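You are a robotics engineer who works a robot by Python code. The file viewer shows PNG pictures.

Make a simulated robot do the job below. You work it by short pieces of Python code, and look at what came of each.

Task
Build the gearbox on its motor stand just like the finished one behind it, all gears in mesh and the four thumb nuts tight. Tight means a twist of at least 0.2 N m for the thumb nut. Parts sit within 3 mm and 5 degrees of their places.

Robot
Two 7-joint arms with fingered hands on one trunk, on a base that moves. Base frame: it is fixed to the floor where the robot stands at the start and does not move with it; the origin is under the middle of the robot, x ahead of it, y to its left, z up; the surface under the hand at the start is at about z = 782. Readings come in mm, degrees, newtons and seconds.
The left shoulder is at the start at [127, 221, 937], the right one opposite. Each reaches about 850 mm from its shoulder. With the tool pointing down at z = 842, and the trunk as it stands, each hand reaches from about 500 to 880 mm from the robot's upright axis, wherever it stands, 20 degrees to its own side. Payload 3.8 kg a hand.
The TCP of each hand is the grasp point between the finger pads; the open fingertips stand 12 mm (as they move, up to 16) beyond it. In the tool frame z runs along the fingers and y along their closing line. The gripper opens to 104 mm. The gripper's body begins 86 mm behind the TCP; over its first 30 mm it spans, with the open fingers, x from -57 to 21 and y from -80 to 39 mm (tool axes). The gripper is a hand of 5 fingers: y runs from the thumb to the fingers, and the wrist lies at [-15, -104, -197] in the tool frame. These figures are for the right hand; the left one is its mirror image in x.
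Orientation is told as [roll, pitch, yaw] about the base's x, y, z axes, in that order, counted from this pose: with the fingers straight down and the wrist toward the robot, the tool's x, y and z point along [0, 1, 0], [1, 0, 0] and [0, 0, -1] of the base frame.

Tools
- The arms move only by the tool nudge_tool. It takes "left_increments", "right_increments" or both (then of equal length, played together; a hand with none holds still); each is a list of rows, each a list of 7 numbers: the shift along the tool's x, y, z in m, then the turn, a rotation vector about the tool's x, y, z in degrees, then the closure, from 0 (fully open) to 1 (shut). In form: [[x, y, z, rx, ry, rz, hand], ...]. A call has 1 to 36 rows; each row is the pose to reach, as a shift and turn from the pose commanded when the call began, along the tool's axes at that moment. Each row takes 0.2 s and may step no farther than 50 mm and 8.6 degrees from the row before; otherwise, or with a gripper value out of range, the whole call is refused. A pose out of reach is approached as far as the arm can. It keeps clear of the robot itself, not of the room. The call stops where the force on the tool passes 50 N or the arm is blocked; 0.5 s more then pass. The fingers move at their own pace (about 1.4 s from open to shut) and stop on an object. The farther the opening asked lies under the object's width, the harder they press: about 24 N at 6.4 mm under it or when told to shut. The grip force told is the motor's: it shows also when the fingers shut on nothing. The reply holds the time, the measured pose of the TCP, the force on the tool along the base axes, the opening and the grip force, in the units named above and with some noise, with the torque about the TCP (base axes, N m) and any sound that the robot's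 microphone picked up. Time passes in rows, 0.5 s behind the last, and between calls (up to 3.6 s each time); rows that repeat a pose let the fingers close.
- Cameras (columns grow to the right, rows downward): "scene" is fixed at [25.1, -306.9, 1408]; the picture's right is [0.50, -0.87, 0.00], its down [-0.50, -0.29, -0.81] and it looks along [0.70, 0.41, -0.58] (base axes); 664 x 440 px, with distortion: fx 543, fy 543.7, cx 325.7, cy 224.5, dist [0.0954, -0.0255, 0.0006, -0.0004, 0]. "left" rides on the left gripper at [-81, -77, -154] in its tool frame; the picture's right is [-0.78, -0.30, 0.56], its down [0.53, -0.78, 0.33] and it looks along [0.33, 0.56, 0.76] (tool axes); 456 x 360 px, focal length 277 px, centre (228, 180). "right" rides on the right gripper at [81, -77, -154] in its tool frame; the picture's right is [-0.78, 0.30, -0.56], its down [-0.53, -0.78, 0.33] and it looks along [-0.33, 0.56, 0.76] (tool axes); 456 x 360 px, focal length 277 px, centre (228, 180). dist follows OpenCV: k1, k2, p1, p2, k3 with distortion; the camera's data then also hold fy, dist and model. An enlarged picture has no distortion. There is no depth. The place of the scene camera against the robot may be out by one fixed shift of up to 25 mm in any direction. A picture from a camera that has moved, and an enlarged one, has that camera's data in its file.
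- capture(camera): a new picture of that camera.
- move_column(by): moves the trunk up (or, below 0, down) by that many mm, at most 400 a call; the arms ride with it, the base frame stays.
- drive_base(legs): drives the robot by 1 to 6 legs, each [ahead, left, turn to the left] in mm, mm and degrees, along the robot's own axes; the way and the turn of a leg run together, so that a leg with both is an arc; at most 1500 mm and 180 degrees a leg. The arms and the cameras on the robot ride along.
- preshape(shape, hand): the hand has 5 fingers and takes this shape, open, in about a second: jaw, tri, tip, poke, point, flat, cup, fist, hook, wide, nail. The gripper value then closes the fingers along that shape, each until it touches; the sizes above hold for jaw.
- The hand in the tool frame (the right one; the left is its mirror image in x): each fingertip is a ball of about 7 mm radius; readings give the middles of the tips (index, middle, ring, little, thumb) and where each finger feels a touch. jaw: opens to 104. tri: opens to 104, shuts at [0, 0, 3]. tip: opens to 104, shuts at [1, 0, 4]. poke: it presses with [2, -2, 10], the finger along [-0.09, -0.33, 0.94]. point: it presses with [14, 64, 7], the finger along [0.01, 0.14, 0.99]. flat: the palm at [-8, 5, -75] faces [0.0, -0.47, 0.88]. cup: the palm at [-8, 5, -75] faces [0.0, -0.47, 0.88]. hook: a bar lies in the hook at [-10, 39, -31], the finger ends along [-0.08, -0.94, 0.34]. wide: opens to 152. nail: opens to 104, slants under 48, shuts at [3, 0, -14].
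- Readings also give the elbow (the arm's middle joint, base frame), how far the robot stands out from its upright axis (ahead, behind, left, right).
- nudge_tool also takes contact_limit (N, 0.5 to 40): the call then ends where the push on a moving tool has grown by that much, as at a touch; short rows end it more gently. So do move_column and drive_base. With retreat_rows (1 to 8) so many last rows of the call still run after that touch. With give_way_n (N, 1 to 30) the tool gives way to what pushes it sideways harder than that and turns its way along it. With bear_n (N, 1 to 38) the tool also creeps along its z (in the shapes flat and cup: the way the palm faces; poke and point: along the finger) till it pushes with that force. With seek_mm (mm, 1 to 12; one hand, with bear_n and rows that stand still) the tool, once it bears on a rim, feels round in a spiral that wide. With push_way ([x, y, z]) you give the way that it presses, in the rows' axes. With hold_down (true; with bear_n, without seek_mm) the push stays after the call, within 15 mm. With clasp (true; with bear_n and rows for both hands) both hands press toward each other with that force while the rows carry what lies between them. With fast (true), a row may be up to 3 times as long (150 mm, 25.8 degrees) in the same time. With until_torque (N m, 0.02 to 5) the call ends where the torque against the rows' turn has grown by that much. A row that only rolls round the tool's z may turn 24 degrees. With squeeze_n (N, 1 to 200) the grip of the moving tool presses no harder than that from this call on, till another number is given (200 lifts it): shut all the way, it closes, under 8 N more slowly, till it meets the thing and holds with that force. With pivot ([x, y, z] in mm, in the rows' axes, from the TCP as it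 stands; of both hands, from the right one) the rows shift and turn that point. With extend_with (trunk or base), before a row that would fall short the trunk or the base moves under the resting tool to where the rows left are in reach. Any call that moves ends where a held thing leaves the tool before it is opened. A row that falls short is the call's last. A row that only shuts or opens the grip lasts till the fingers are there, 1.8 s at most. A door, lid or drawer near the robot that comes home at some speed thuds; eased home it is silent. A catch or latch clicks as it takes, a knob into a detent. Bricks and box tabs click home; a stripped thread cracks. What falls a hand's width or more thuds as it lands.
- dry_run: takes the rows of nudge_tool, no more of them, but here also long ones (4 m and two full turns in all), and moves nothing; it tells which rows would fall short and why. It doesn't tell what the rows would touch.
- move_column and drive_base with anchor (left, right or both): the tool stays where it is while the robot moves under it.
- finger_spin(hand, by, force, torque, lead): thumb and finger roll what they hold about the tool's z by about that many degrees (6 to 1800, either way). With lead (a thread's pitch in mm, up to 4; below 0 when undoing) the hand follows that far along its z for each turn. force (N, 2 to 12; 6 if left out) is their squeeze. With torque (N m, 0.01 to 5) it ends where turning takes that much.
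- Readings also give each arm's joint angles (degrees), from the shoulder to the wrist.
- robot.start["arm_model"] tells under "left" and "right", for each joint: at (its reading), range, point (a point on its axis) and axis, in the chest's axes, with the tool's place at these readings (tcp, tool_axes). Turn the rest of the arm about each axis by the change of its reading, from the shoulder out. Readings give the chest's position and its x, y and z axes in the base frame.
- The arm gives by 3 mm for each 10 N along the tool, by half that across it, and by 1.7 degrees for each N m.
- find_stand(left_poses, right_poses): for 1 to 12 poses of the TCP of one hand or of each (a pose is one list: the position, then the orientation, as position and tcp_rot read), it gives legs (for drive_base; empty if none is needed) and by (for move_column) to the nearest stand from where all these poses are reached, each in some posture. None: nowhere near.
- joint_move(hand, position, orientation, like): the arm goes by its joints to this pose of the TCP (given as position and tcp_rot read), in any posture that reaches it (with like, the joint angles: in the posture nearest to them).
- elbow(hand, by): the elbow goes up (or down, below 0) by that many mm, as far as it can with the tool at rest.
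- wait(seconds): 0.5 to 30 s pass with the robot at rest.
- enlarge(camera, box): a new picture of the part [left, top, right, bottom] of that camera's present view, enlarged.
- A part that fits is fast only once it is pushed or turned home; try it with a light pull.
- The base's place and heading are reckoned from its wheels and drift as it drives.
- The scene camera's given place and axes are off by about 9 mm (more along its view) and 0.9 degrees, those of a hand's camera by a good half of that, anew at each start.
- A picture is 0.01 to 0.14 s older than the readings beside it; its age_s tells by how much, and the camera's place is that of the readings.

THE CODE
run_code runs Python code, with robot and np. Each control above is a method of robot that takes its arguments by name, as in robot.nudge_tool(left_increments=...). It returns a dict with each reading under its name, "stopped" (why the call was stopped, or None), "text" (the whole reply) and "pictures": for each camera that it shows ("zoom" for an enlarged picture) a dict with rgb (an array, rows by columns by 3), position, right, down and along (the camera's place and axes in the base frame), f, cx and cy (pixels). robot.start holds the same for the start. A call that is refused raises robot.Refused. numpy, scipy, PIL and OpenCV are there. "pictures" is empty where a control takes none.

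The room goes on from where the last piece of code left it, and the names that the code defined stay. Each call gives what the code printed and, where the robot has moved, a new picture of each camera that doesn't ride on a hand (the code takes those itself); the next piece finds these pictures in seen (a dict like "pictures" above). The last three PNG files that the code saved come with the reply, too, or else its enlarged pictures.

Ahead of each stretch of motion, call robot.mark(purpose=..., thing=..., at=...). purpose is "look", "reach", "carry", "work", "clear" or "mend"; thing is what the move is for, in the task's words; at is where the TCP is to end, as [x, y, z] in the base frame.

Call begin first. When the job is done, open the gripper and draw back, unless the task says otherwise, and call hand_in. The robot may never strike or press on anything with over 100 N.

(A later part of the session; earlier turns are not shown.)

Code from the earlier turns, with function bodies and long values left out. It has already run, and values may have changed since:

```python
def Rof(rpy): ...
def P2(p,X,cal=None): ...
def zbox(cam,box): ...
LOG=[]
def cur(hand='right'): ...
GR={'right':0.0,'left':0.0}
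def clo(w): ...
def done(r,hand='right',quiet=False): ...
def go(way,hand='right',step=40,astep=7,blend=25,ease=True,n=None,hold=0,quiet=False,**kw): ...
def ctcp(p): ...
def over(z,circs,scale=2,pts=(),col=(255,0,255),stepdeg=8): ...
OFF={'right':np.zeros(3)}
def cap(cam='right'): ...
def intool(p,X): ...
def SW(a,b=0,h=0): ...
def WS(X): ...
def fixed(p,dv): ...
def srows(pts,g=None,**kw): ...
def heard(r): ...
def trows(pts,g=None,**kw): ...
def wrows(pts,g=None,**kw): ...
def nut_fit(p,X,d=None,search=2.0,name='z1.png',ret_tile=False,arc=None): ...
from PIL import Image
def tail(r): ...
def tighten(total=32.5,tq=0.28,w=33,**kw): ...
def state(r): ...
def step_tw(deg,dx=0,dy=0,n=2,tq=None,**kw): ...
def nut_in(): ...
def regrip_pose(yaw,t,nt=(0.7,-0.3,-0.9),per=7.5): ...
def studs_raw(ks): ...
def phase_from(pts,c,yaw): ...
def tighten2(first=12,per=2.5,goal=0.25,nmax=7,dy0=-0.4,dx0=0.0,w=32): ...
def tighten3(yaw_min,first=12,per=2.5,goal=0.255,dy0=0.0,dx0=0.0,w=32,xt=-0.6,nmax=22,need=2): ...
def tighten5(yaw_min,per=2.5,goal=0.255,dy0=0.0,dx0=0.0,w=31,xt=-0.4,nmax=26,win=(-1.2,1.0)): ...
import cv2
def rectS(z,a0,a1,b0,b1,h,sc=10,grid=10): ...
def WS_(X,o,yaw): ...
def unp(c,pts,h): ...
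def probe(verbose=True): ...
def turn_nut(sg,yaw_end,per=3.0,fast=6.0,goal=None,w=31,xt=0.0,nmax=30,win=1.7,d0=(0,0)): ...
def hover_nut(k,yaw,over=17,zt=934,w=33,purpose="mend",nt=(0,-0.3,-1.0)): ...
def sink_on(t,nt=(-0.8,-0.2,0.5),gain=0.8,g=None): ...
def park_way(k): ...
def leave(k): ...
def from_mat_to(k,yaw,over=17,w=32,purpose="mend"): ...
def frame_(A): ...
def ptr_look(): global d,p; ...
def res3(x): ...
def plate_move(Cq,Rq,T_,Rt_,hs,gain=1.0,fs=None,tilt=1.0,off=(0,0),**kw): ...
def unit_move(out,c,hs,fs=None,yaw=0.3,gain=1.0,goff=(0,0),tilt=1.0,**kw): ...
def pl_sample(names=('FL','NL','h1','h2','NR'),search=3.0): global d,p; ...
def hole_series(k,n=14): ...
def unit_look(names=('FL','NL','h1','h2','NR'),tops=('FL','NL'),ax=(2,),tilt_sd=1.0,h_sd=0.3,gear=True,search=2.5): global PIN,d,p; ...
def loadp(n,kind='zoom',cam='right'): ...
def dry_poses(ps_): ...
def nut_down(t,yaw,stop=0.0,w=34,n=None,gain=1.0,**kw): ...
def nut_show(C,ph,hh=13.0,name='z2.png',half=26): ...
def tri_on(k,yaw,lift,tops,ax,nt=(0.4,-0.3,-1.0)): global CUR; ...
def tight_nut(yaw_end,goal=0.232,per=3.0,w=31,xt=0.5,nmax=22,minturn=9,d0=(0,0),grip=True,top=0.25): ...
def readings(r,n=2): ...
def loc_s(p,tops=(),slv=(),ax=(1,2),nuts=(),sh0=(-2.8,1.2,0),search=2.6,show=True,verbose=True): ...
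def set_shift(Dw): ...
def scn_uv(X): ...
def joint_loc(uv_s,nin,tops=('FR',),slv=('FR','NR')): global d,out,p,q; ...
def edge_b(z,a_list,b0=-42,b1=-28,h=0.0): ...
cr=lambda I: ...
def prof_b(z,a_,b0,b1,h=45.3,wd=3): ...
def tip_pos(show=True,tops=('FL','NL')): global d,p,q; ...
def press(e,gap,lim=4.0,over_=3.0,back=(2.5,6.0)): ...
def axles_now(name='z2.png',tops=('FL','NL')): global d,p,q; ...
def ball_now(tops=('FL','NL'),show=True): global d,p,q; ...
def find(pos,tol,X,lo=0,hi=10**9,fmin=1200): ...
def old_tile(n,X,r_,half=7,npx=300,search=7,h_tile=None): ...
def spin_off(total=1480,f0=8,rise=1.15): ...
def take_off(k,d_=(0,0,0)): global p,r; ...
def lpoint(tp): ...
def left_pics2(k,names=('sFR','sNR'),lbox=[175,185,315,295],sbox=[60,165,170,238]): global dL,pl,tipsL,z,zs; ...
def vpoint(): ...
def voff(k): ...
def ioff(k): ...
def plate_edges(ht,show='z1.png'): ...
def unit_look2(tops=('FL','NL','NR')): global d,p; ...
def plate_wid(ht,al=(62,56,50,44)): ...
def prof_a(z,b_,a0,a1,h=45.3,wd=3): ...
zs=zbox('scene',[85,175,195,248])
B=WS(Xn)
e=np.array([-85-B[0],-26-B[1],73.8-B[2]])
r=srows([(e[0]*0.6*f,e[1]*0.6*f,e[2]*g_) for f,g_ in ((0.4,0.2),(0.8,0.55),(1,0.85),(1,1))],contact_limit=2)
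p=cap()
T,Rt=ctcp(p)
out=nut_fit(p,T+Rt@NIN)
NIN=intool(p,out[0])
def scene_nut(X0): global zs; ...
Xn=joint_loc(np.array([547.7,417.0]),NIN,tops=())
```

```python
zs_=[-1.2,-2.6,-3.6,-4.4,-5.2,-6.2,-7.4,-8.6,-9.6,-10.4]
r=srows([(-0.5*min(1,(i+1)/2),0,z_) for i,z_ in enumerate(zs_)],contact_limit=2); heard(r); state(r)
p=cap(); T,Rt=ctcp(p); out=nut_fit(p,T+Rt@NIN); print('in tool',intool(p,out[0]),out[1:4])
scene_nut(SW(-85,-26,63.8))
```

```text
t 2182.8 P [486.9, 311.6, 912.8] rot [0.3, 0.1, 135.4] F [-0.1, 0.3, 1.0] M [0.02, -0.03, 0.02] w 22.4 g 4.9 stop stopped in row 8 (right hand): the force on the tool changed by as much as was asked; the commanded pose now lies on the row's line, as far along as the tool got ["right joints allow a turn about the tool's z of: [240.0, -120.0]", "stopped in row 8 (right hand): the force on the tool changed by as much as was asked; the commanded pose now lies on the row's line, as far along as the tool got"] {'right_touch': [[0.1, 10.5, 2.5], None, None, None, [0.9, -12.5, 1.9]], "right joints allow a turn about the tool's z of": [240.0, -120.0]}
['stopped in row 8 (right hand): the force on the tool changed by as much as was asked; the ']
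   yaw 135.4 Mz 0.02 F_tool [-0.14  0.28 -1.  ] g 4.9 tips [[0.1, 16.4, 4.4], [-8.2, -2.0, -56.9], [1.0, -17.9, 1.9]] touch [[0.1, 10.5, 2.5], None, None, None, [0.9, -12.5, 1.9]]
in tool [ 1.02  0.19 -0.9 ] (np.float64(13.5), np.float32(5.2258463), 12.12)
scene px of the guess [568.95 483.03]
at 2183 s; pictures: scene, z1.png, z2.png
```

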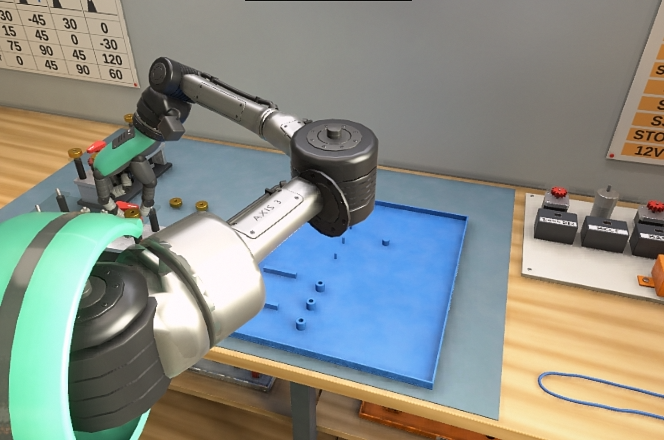

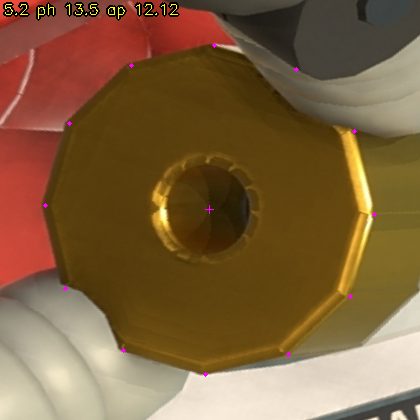

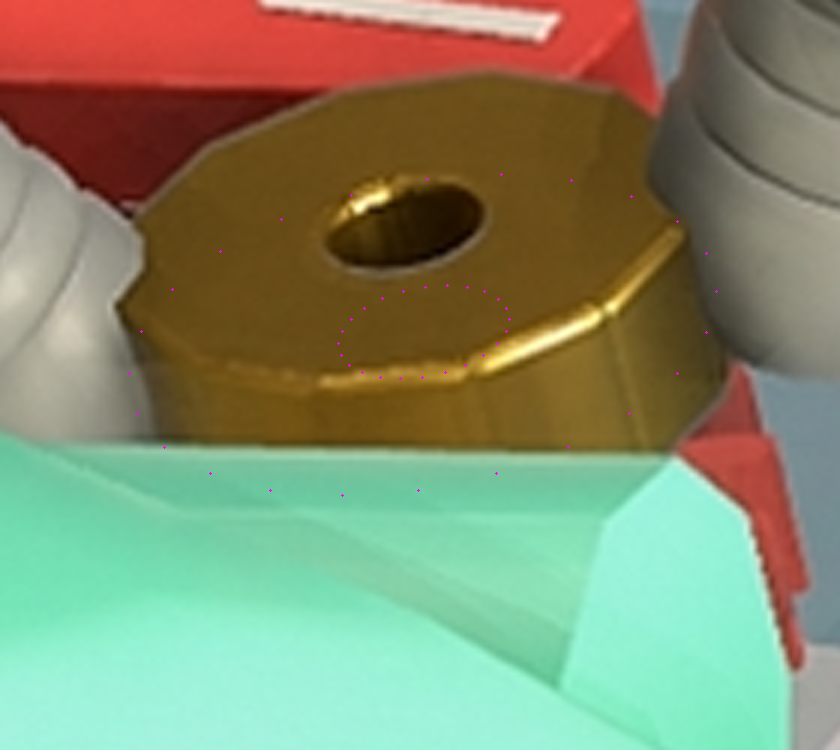

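```python
NIN=intool(p,out[0])
Xn=joint_loc(np.array([561.7,447.3]),NIN,tops=())
zz=zbox('right',[180,205,260,315]); Image.fromarray(cv2.resize(zz['rgb'],None,fx=2,fy=2,interpolation=cv2.INTER_CUBIC)).save('z1.png')
for i in (281,282,283,299,300,301,336,337,338,503,504,505,528,529,530):
    l=LOG[i]; print(i,np.round(WS(np.array(l['right_position'])),1),l['right_force'],(l['stopped'] or '')[:50])
```

```text
d [ 0.01  0.06 -0.2   3.86  1.93  1.38] [[2.78, 0.06], [-1.47, -0.94], [-0.29, -0.28]] nut [-84.1  -24.76  68.88] TCP [-83.76 -23.78  67.98] OFF [-2.04 -4.49 -0.82]
281 [79.  21.9 62.7] [0.1, 0.1, -0.5] 
282 [77.5 22.8 61.3] [-1.3, 0.9, -0.9] stopped in row 3 (right hand): the force on the to
283 [80.1 20.6 60.8] [-0.5, -1.3, 3.0] 
299 [ 78.7 -33.   71.4] [0.1, 0.8, -0.8] 
300 [ 79.4 -33.8  62. ] [0.5, -0.9, -0.5] 
301 [ 79.1 -34.   59.6] [0.7, -0.5, 2.4] 
336 [-88.3 -23.7  72.7] [-0.6, -0.9, -0.4] 
337 [-90.6 -24.5  63.1] [0.4, -0.1, 1.0] 
338 [-90.3 -24.7  59.2] [1.6, -0.5, 3.9] 
503 [80.7 24.8 71.2] [0.4, 0.2, -0.2] 
504 [82.6 23.9 62.1] [-0.4, 0.5, -0.2] 
505 [81.8 23.5 59.7] [0.0, -1.4, 2.8] 
528 [-87.8 -27.6  70.8] [0.8, -0.2, -1.3] 
529 [-86.6 -28.5  61. ] [0.5, -1.2, 0.0] 
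530 [-87.3 -28.6  59.5] [-0.2, -0.1, 2.8]
at 2183 s; pictures: loc.png, z1.png
```

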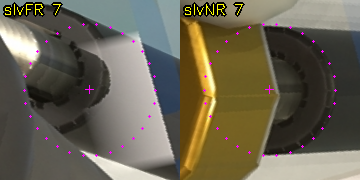

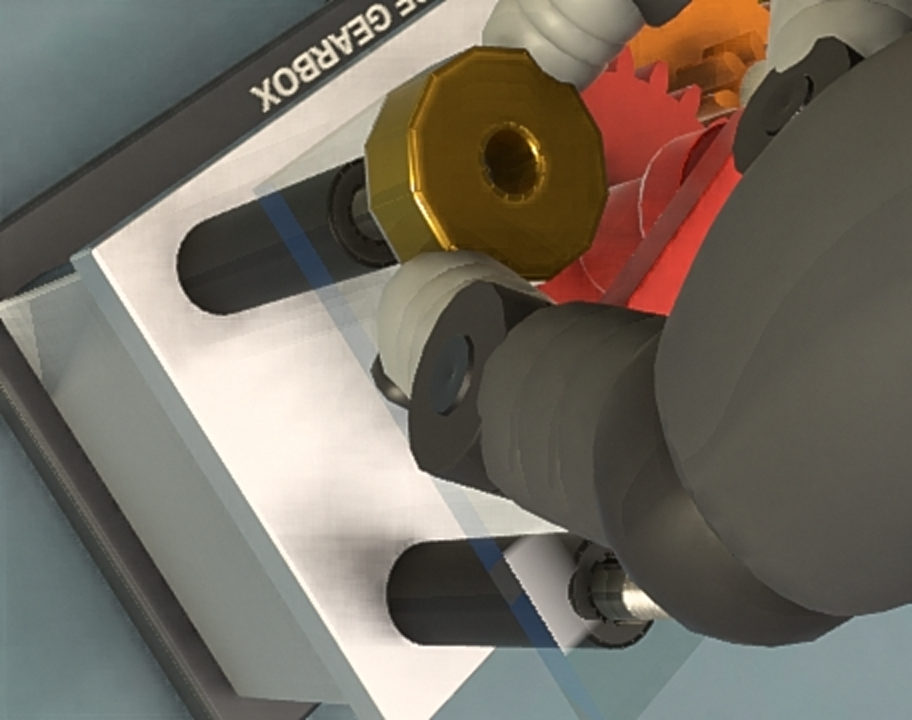

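```python
r=robot.wait(seconds=1.0); done(r); print(r['right_force'],r.get('right_mean force'),r['right_moment'], r.get('right_touch'))
```

```text
t 2183.8 P [486.2, 310.9, 913.6] rot [0.3, 0.1, 135.3] F [0.2, 0.0, 0.1] M [-0.05, 0.01, 0.03] w 22.4 g 4.6 stop None [] {'right_mean force': [-0.05, -0.34, 1.4], 'right_touch': [[-0.6, 11.1, 3.2], None, None, None, [1.0, -11.9, 2.4]]}
[0.2, 0.0, 0.1] [-0.05, -0.34, 1.4] [-0.05, 0.01, 0.03] [[-0.6, 11.1, 3.2], None, None, None, [1.0, -11.9, 2.4]]
at 2184 s; pictures: scene
```

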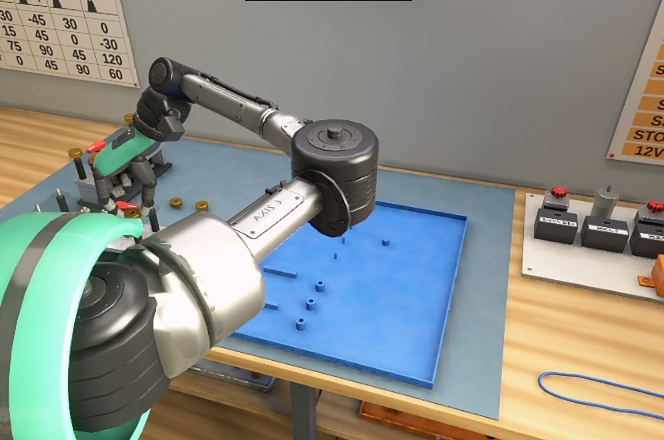

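```python
p=cap(); T,Rt=ctcp(p); out=nut_fit(p,T+Rt@NIN); Cn=out[0]; print(intool(p,Cn))
zz=zbox('right',[195,212,245,252]); zz['cam']='right'
cs=[(Cn,3.6),(Cn-[0,0,69.6-40.3],6.55),(Cn-[0,0,69.6-40.3],3.0),(Cn-[0,0,69.6-45.3],3.0),(Cn-[0,0,69.6],6.55)]
im=over(zz,cs,stepdeg=10); Image.fromarray(im).save('z1.png')
zz=zbox('right',[185,205,255,315]); dF=SW(-85,26,0)-SW(-85,-26,0)
cs+=[(Cn+dF-[0,0,69.6-40.3],6.55),(Cn+dF-[0,0,69.6-40.3],3.0),(Cn+dF-[0,0,69.6],6.55)]
im=over(zz,cs,stepdeg=10); Image.fromarray(im).save('z2.png')
for s in ((1,0,0),(0,1,0),(0,0,1)): print(s,(P2(zz,Cn-[0,0,29]+s)-P2(zz,Cn-[0,0,29]))*2,(P2(zz,Cn+dF-[0,0,69]+s)-P2(zz,Cn+dF-[0,0,69]))*2)
```

```text
[ 0.51  0.45 -0.91]
(1, 0, 0) [2.73 8.36] [2.42 7.54]
(0, 1, 0) [ 7.02 -2.48] [ 5.96 -3.14]
(0, 0, 1) [ 4.3  -1.51] [ 3.93 -0.08]
at 2184 s; pictures: z1.png, z2.png
```

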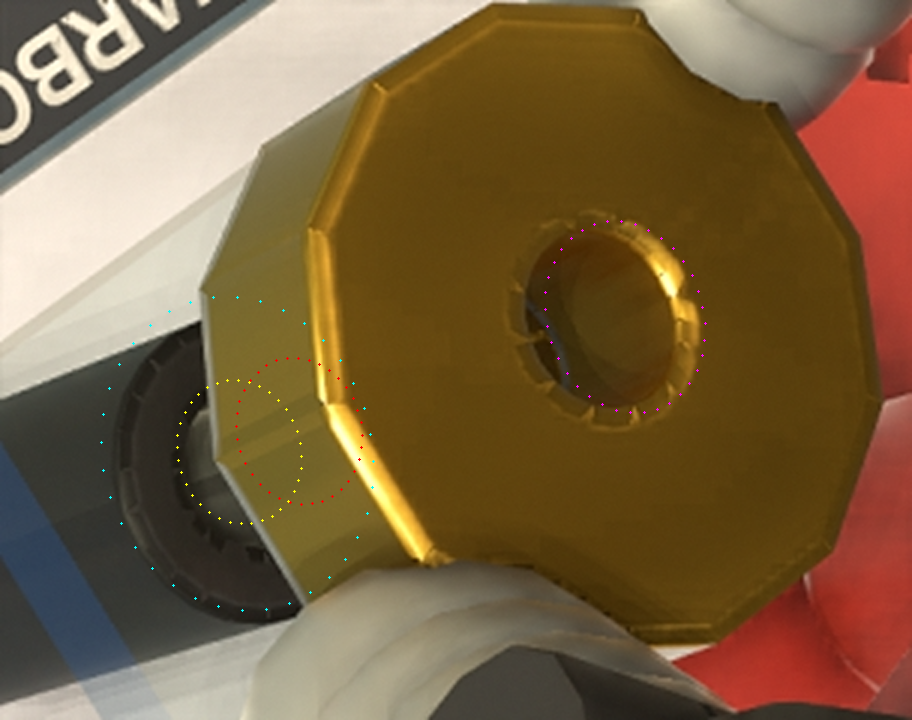

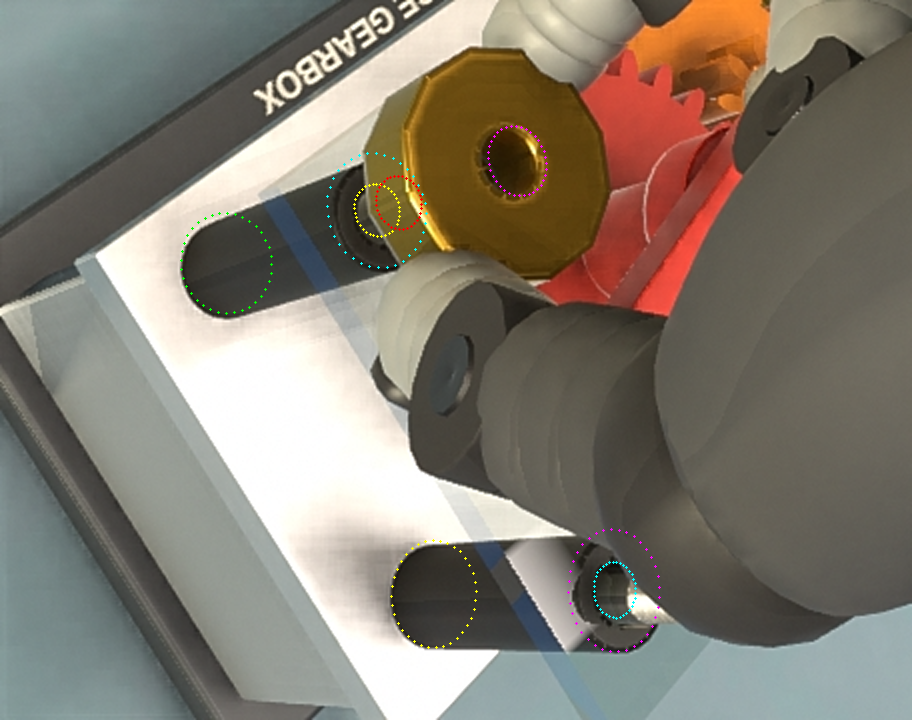

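```python
pts=[(0.2,0.4,0.8),(0.4,0.85,1.2),(0.6,1.25,1.0),(0.6,1.25,0.4),(0.6,1.25,-0.3),(0.6,1.25,-1.0),(0.6,1.25,-1.8),(0.6,1.25,-2.6)]
r=wrows(pts,contact_limit=3); heard(r); state(r)
p=cap(); T,Rt=ctcp(p); out=nut_fit(p,T+Rt@NIN); print('in tool',intool(p,out[0]),out[1:4])
scene_nut(SW(-85,-26,63.8))
```

```text
t 2185.6 P [486.4, 311.2, 911.2] rot [0.4, 0.2, 135.5] F [0.4, 0.7, 0.2] M [0.0, 0.03, -0.04] w 22.4 g 5.3 stop None ["right joints allow a turn about the tool's z of: [240.0, -120.0]"] {'right_touch': [[-0.4, 10.6, 2.6], None, None, None, [-0.3, -11.9, 3.3]], "right joints allow a turn about the tool's z of": [240.0, -120.0]}
[]
   yaw 135.5 Mz -0.04 F_tool [-0.78  0.2  -0.21] g 5.3 tips [[0.1, 16.4, 4.4], [-8.2, -2.0, -56.9], [1.0, -17.9, 1.9]] touch [[-0.4, 10.6, 2.6], None, None, None, [-0.3, -11.9, 3.3]]
in tool [ 0.51  0.34 -0.9 ] (np.float64(13.5), np.float32(5.226239), 11.88)
scene px of the guess [568.95 483.03]
at 2186 s; pictures: scene, z1.png, z2.png
```

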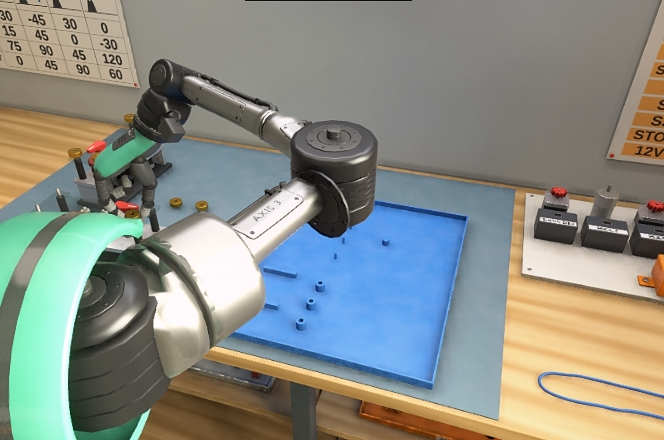

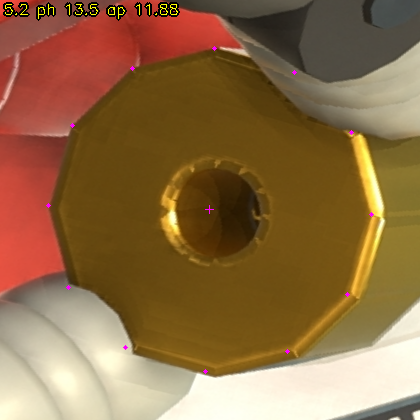

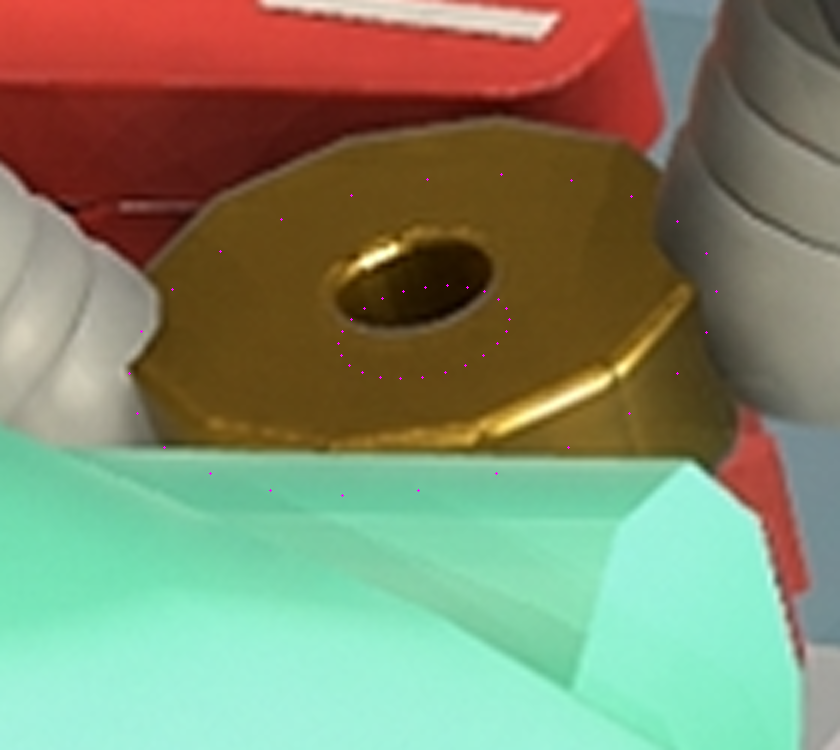

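```python
r=wrows([(0,0,-0.6*i) for i in range(1,11)],contact_limit=2.5); heard(r); state(r)
p=cap(); T,Rt=ctcp(p); out=nut_fit(p,T+Rt@NIN); print('in tool',intool(p,out[0]),out[1:4])
scene_nut(SW(-85,-26,62.3))
```

```text
t 2187.9 P [486.0, 314.0, 905.3] rot [0.3, 0.1, 135.3] F [-0.6, 0.2, 1.6] M [-0.01, 0.04, 0.03] w 22.5 g 5.2 stop None ["right joints allow a turn about the tool's z of: [240.0, -120.0]"] {'right_touch': [[-0.3, 10.4, 3.5], None, None, None, [1.3, -11.7, 1.4]], "right joints allow a turn about the tool's z of": [240.0, -120.0]}
[]
   yaw 135.3 Mz 0.03 F_tool [ 0.29  0.56 -1.6 ] g 5.2 tips [[0.1, 16.4, 4.4], [-8.2, -2.0, -56.9], [1.0, -17.9, 1.9]] touch [[-0.3, 10.4, 3.5], None, None, None, [1.3, -11.7, 1.4]]
in tool [ 1.19  0.24 -0.9 ] (np.float64(11.0), np.float32(5.194254), 12.12)
scene px of the guess [571.3  492.36]
at 2188 s; pictures: scene, z1.png, z2.png
```

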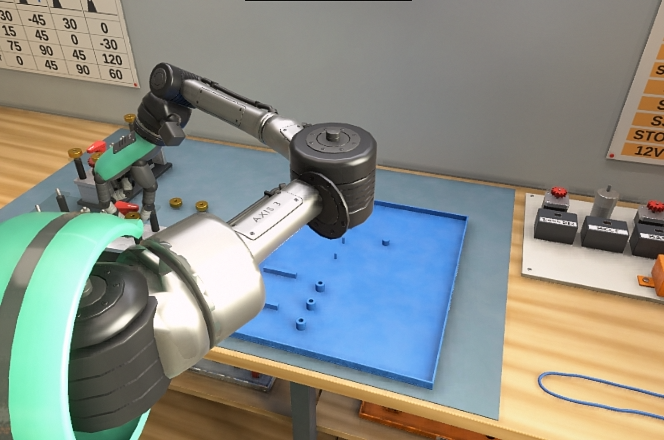

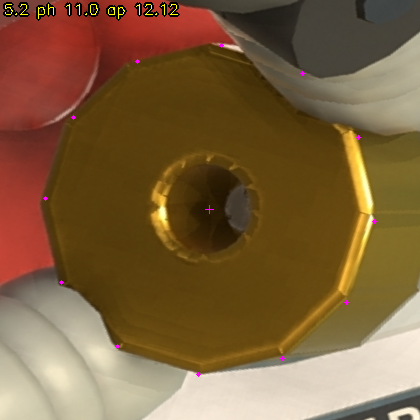

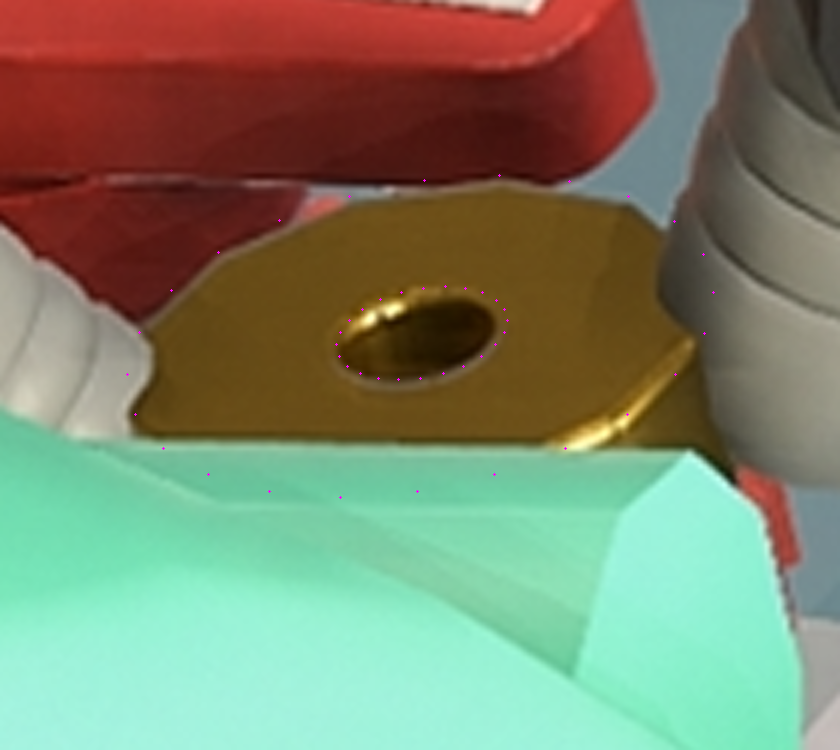

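```python
robot.mark(purpose='work',thing='thumb nut',at=cur()[0].tolist())
r=robot.finger_spin(hand='right',by=200,force=6,lead=0.1); done(r); heard(r); tail(r); state(r); GR['right']=clo(r['right_gripper_width'])
p=cap(); T,Rt=ctcp(p); out=nut_fit(p,T+Rt@np.array([0.8,0,-1.5])); print('in tool',intool(p,out[0]),out[1:4])
scene_nut(SW(-85,-26,61.6))
zz=zbox('right',[165,200,275,320]); Image.fromarray(cv2.resize(zz['rgb'],None,fx=2,fy=2,interpolation=cv2.INTER_CUBIC)).save('z3.png')
```

```text
t 2200.6 P [486.6, 313.1, 905.2] rot [0.3, 0.1, 135.3] F [0.3, 0.2, 0.5] M [0.02, 0.0, 0.01] w 26.0 g 0.0 stop None ['fingers rolled: 204.0', 'strokes: 6'] {}
[]
['fingers rolled: 204.0', 'strokes: 6']
   yaw 135.3 Mz 0.01 F_tool [-0.35 -0.07 -0.5 ] g 0.0 tips [[7.8, 20.2, 3.4], [-7.7, -2.8, -49.0], [-8.8, -18.4, 3.0]] touch None
in tool [ 1.69  0.18 -1.5 ] (np.float64(14.0), np.float32(5.72058), 12.12)
scene px of the guess [572.39 496.7 ]
at 2201 s; pictures: scene, z1.png, z2.png, z3.png
```

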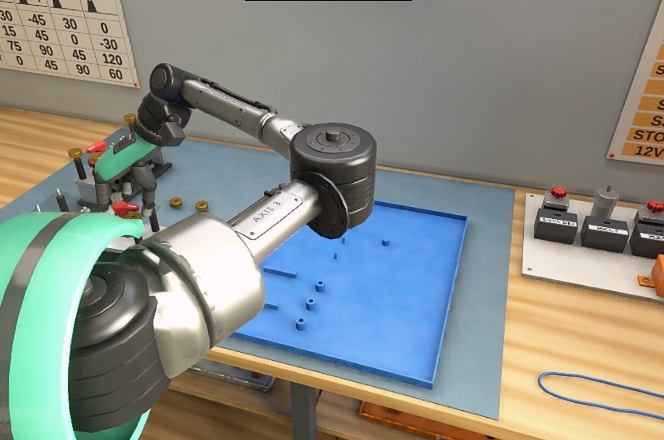

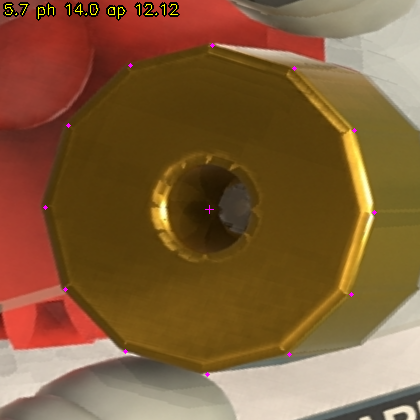

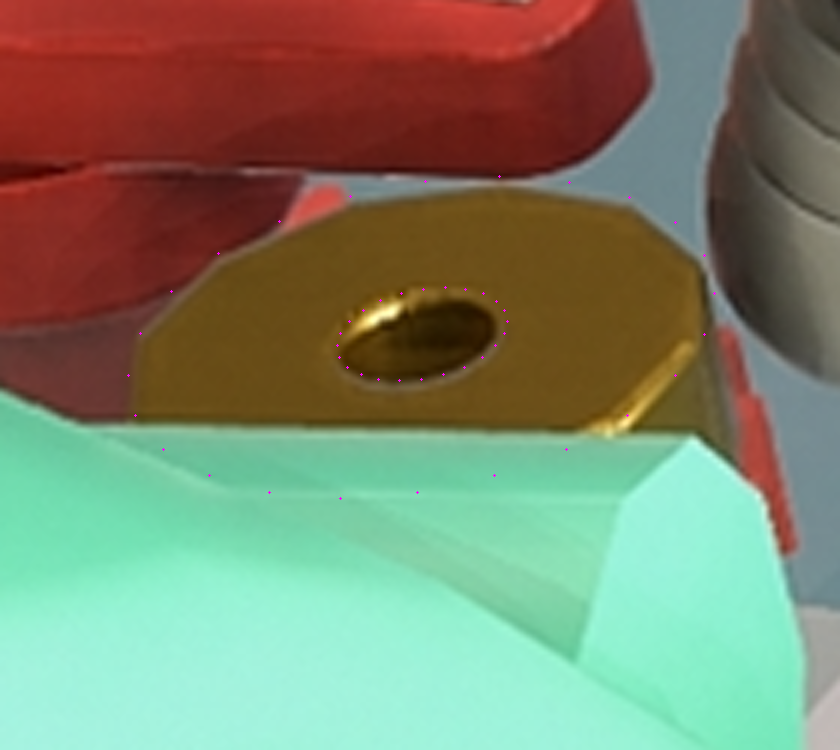

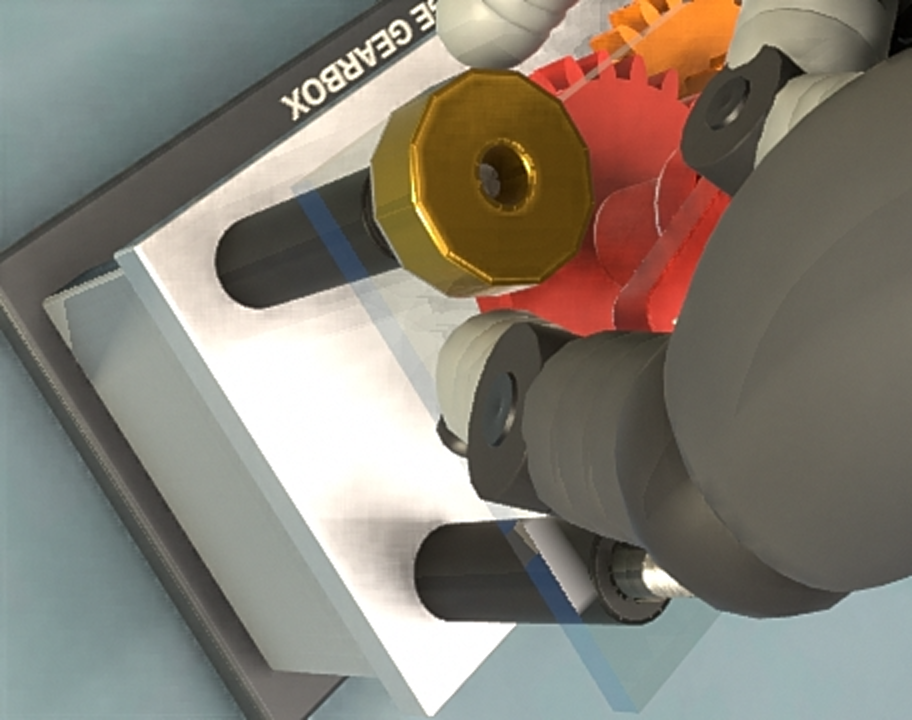

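```python
r=robot.finger_spin(hand='right',by=1100,force=6,lead=0.1); done(r); heard(r); tail(r); state(r); GR['right']=clo(r['right_gripper_width'])
p=cap(); T,Rt=ctcp(p); out=nut_fit(p,T+Rt@np.array([0.8,0,0.8])); print('in tool',intool(p,out[0]),out[1:4])
scene_nut(SW(-85,-26,59.2))
zz=zbox('right',[165,200,275,320]); Image.fromarray(cv2.resize(zz['rgb'],None,fx=2,fy=2,interpolation=cv2.INTER_CUBIC)).save('z3.png')
```

```text
t 2248.7 P [486.5, 312.7, 904.8] rot [0.3, 0.1, 135.4] F [-0.9, -0.1, -0.5] M [0.01, 0.01, 0.0] w 27.1 g 0.0 stop it turns too hard, or the strokes slip, at about 0.15 N m ['fingers rolled: 991.0', 'strokes: 23', 'stopped: it turns too hard, or the strokes slip, at about 0.15 N m'] {'right_mean force': [0.7, -0.1, 0.3]}
['right_mean force: [0.7, -0.1, 0.3]', 'stopped: it turns too hard, or the strokes slip, at about 0.15 N m']
['fingers rolled: 991.0', 'strokes: 23', 'stopped: it turns too hard, or the strokes slip, at about 0.15 N m']
   yaw 135.4 Mz 0.00 F_tool [0.7  0.57 0.5 ] g 0.0 tips [[0.0, 21.1, 4.2], [-7.5, -1.9, -49.6], [-0.2, -21.4, 3.8]] touch None
in tool [1.52 0.1  0.8 ] (np.float64(14.0), np.float32(6.160858), 12.12)
scene px of the guess [576.13 511.57]
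at 2249 s; pictures: scene, z1.png, z2.png, z3.png
```

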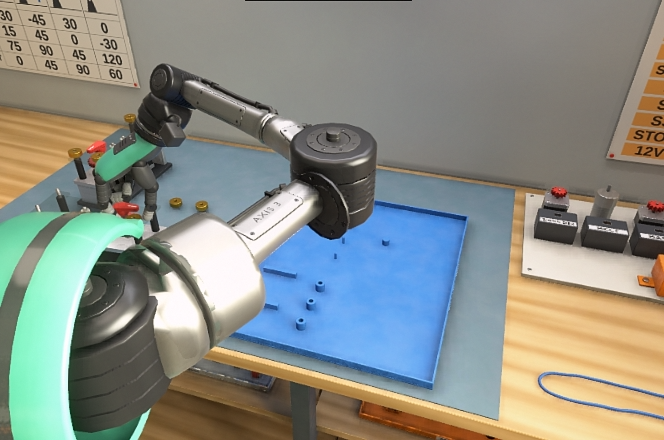

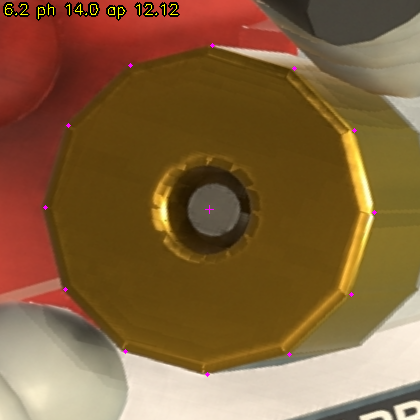

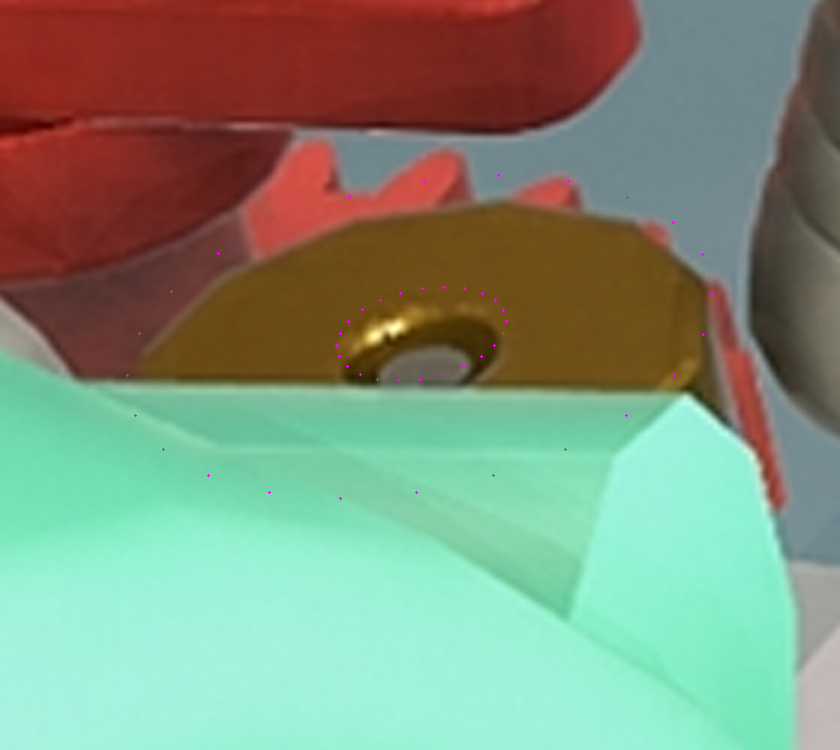

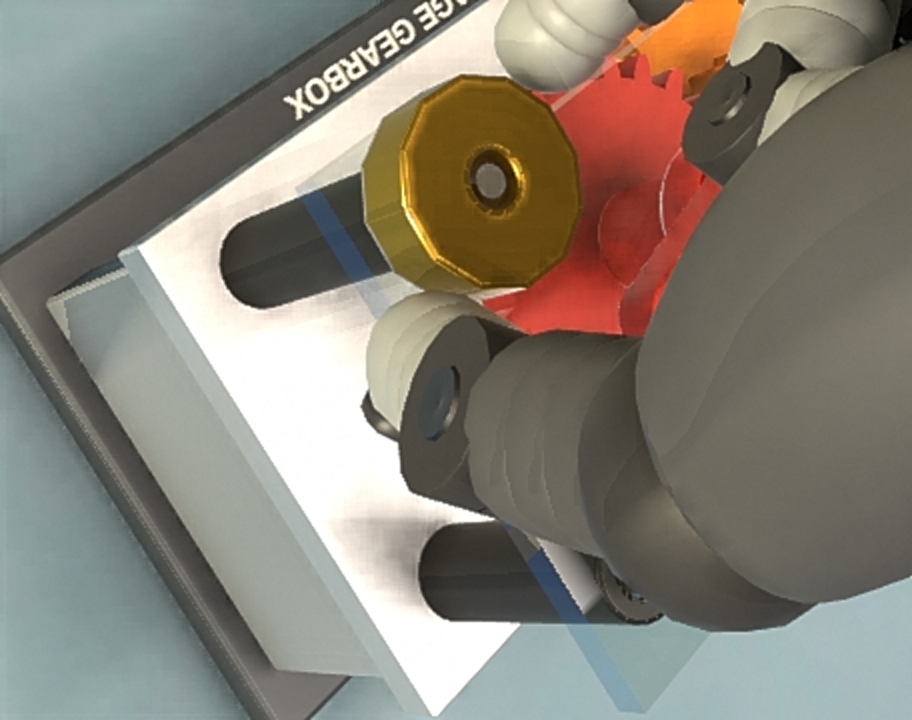

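```python
r=trows([(0.4,0,0.5),(0.7,0,1.0)]); 
r=robot.finger_spin(hand='right',by=80,force=12,lead=0.1); done(r); heard(r); tail(r); state(r); GR['right']=clo(r['right_gripper_width'])
p=cap(); T,Rt=ctcp(p); out=nut_fit(p,T+Rt@np.array([0.5,0,0.5])); print('in tool',intool(p,out[0]),out[1:4])
zz=zbox('right',[165,200,275,320]); Image.fromarray(cv2.resize(zz['rgb'],None,fx=2,fy=2,interpolation=cv2.INTER_CUBIC)).save('z3.png')
```

```text
t 2249.2 P [486.6, 311.9, 901.8] rot [0.3, 0.1, 135.3] F [-0.7, -0.3, 0.0] M [-0.02, -0.02, 0.01] w 26.6 g 0.0 stop None ["right joints allow a turn about the tool's z of: [240.0, -120.0]"] {"right joints allow a turn about the tool's z of": [240.0, -120.0]}
t 2256.2 P [486.8, 311.5, 901.7] rot [0.3, 0.1, 135.3] F [0.3, 0.3, -1.0] M [0.01, 0.03, 0.04] w 27.9 g 0.1 stop it turns too hard, or the strokes slip, at about 0.18 N m ['fingers rolled: 58.0', 'strokes: 2', 'stopped: it turns too hard, or the strokes slip, at about 0.18 N m'] {'right_mean force': [0.01, 0.14, -0.09]}
['right_mean force: [0.01, 0.14, -0.09]', 'stopped: it turns too hard, or the strokes slip, at about 0.18 N m']
['fingers rolled: 58.0', 'strokes: 2', 'stopped: it turns too hard, or the strokes slip, at about 0.18 N m']
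   yaw 135.3 Mz 0.04 F_tool [-0.43 -0.    1.  ] g 0.1 tips [[1.8, 20.7, 3.8], [-9.1, -3.5, -49.2], [-1.2, -23.0, 2.9]] touch None
in tool [0.72 0.17 0.5 ] (np.float64(10.5), np.float32(6.0563025), 12.12)
at 2256 s; pictures: scene, z1.png, z3.png
```

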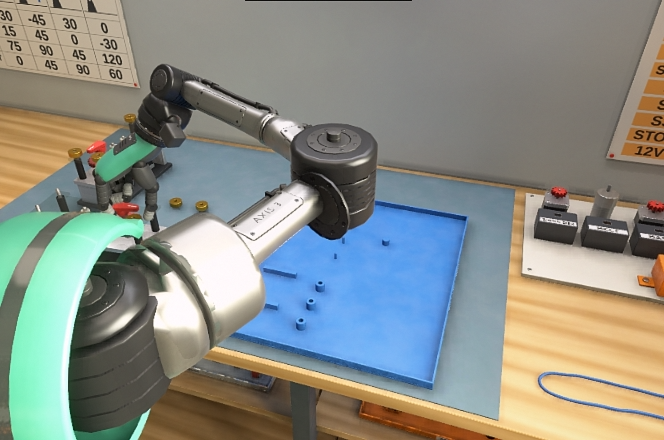

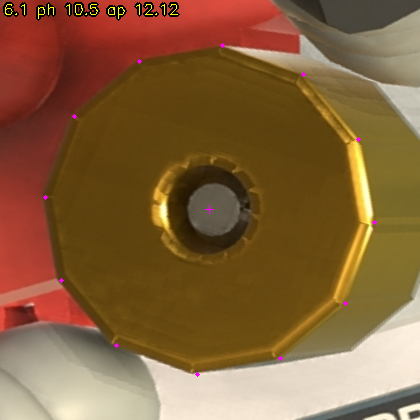

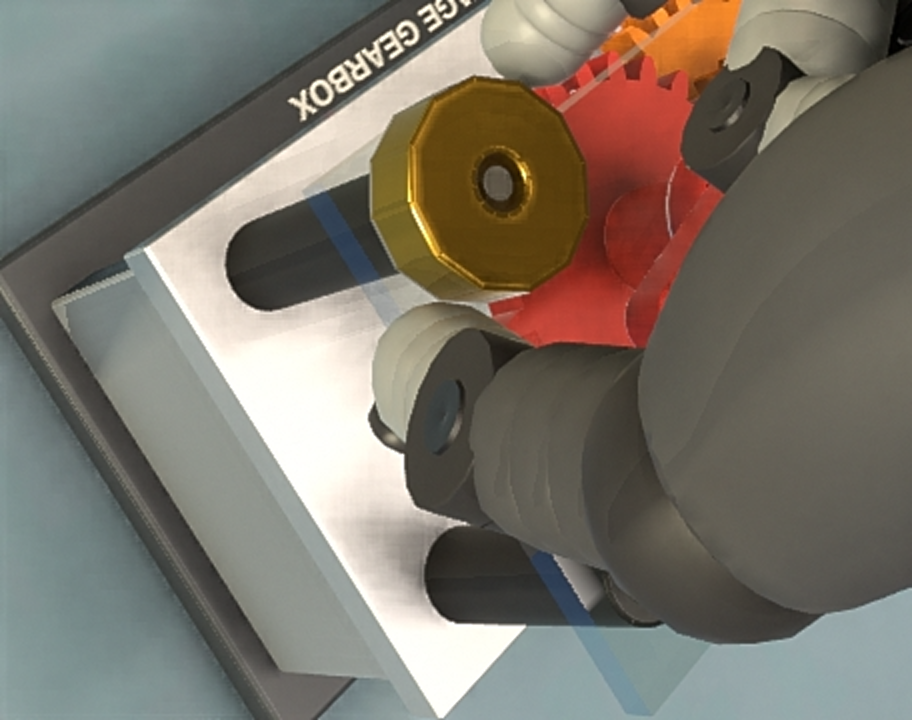

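```python
yaw=168.0; P0=cur()[0]; T,Rt=ctcp(p); sh=(out[0]-T); sh[2]=0
Pn=P0+sh-Rof([0,0,yaw])@np.array([0.4,-0.3,0])
robot.mark(purpose="reach",thing="thumb nut",at=(Pn+[0,0,1.5]).tolist())
r=go([(P0+[0,0,13],137,clo(30)),(Pn+[0,0,21],yaw,clo(30))],n=7,blend=4); heard(r)
r=robot.preshape(shape='tri',hand='right'); done(r); GR['right']=0.0
r=trows([(0,0,0.5,clo(32))]); heard(r)
set_shift((1.85,2.6,2.3)); p=cap(); studs_raw(('FR','NR'))
zz=zbox('right',[165,200,285,330]); Image.fromarray(cv2.resize(zz['rgb'],None,fx=2,fy=2,interpolation=cv2.INTER_CUBIC)).save('z3.png')
```

```text
t 2258.1 P [486.6, 310.7, 923.7] rot [-0.4, 0.0, 168.0] F [1.0, -0.2, 0.6] M [-0.03, 0.01, -0.01] w 27.9 g 0.2 stop None ["right joints allow a turn about the tool's z of: [250.0, -80.0]"] {"right joints allow a turn about the tool's z of": [250.0, -80.0]}
[]
t 2259.0 P [486.7, 310.8, 923.4] rot [-0.4, 0.1, 168.0] F [-0.1, -0.2, 0.6] M [-0.03, -0.02, -0.02] w 94.1 g 0.0 stop None [] {}
t 2261.0 P [485.2, 310.2, 923.6] rot [-0.4, 0.1, 168.0] F [0.3, 0.3, 0.7] M [-0.03, -0.02, 0.01] w 30.9 g 0.0 stop None ["right joints allow a turn about the tool's z of: [250.0, -80.0]"] {"right joints allow a turn about the tool's z of": [250.0, -80.0]}
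[]
FR [-4.03 -1.85  0.  ] 12.832521
NR [-3.9  -1.28  0.  ] 18.066734
at 2261 s; pictures: scene, z3.png
```

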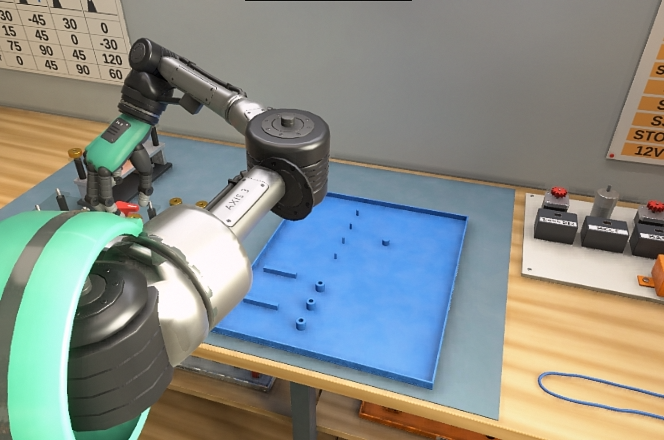

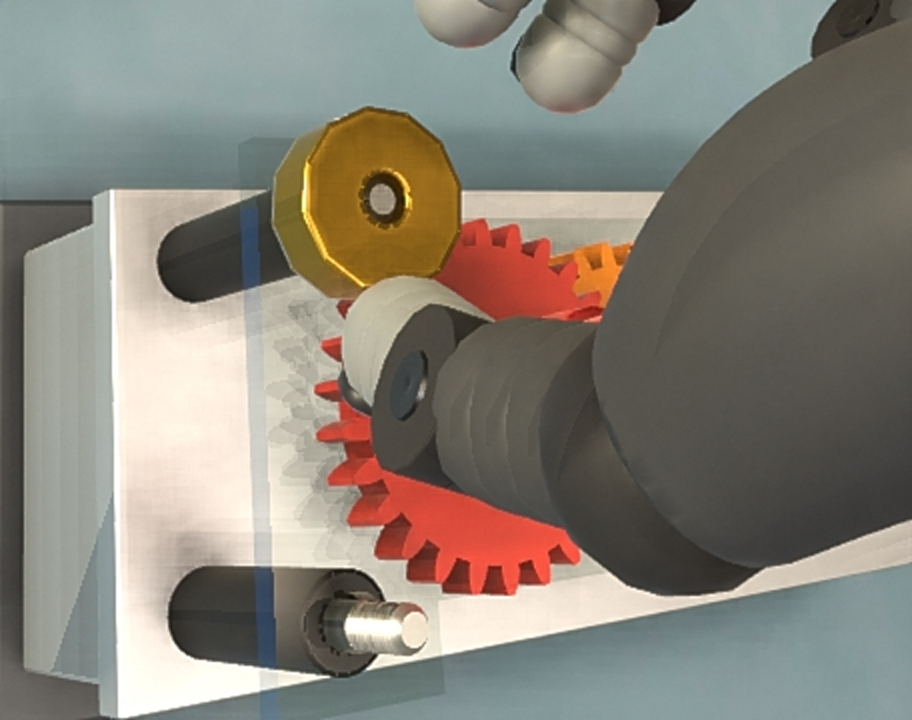

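```python
CUR={'k':'NR','tops':('FR','NR'),'ax':()}
d=loc_s(p,tops=('FR','NR'),slv=(),ax=(),sh0=(0,0,0),search=4); print('TCP',WS(ctcp(fixed(p,d))[0]),OFF['right'])
t,ph=probe()
r=sink_on(t,nt=(0.4,-0.3,4.0)); heard(r); t,ph=probe()
p=cap(); zz=zbox('right',[165,200,285,330]); Image.fromarray(cv2.resize(zz['rgb'],None,fx=2,fy=2,interpolation=cv2.INTER_CUBIC)).save('z3.png')
zs=zbox('scene',[85,175,195,248]); Image.fromarray(cv2.resize(zs['rgb'],None,fx=2,fy=2,interpolation=cv2.INTER_CUBIC)).save('z2.png')
```

```text
locate [-0.02 -0.03 -0.06  3.57  1.06 -0.54] {'topFR': 0.03, 'topNR': 0.03}
TCP [-84.28 -25.83  78.98] [-1.92 -4.82 -1.02]
   stud in tool [ 0.79  0.03 21.75] s 18 ph 9.5 (6.9) OFF [-1.92 -4.75 -1.14]
t 2262.3 P [485.8, 310.1, 906.5] rot [-0.3, 0.1, 168.0] F [0.5, 0.6, -0.8] M [-0.02, -0.01, 0.01] w 30.9 g 0.0 stop None ["right joints allow a turn about the tool's z of: [250.0, -90.0]"] {"right joints allow a turn about the tool's z of": [250.0, -90.0]}
[]
   stud in tool [-0.28 -0.15  4.2 ] s 15 ph 13.5 (6.6) OFF [-0.99 -3.8  -0.67]
at 2262 s; pictures: scene, z1.png, z3.png, z2.png
```

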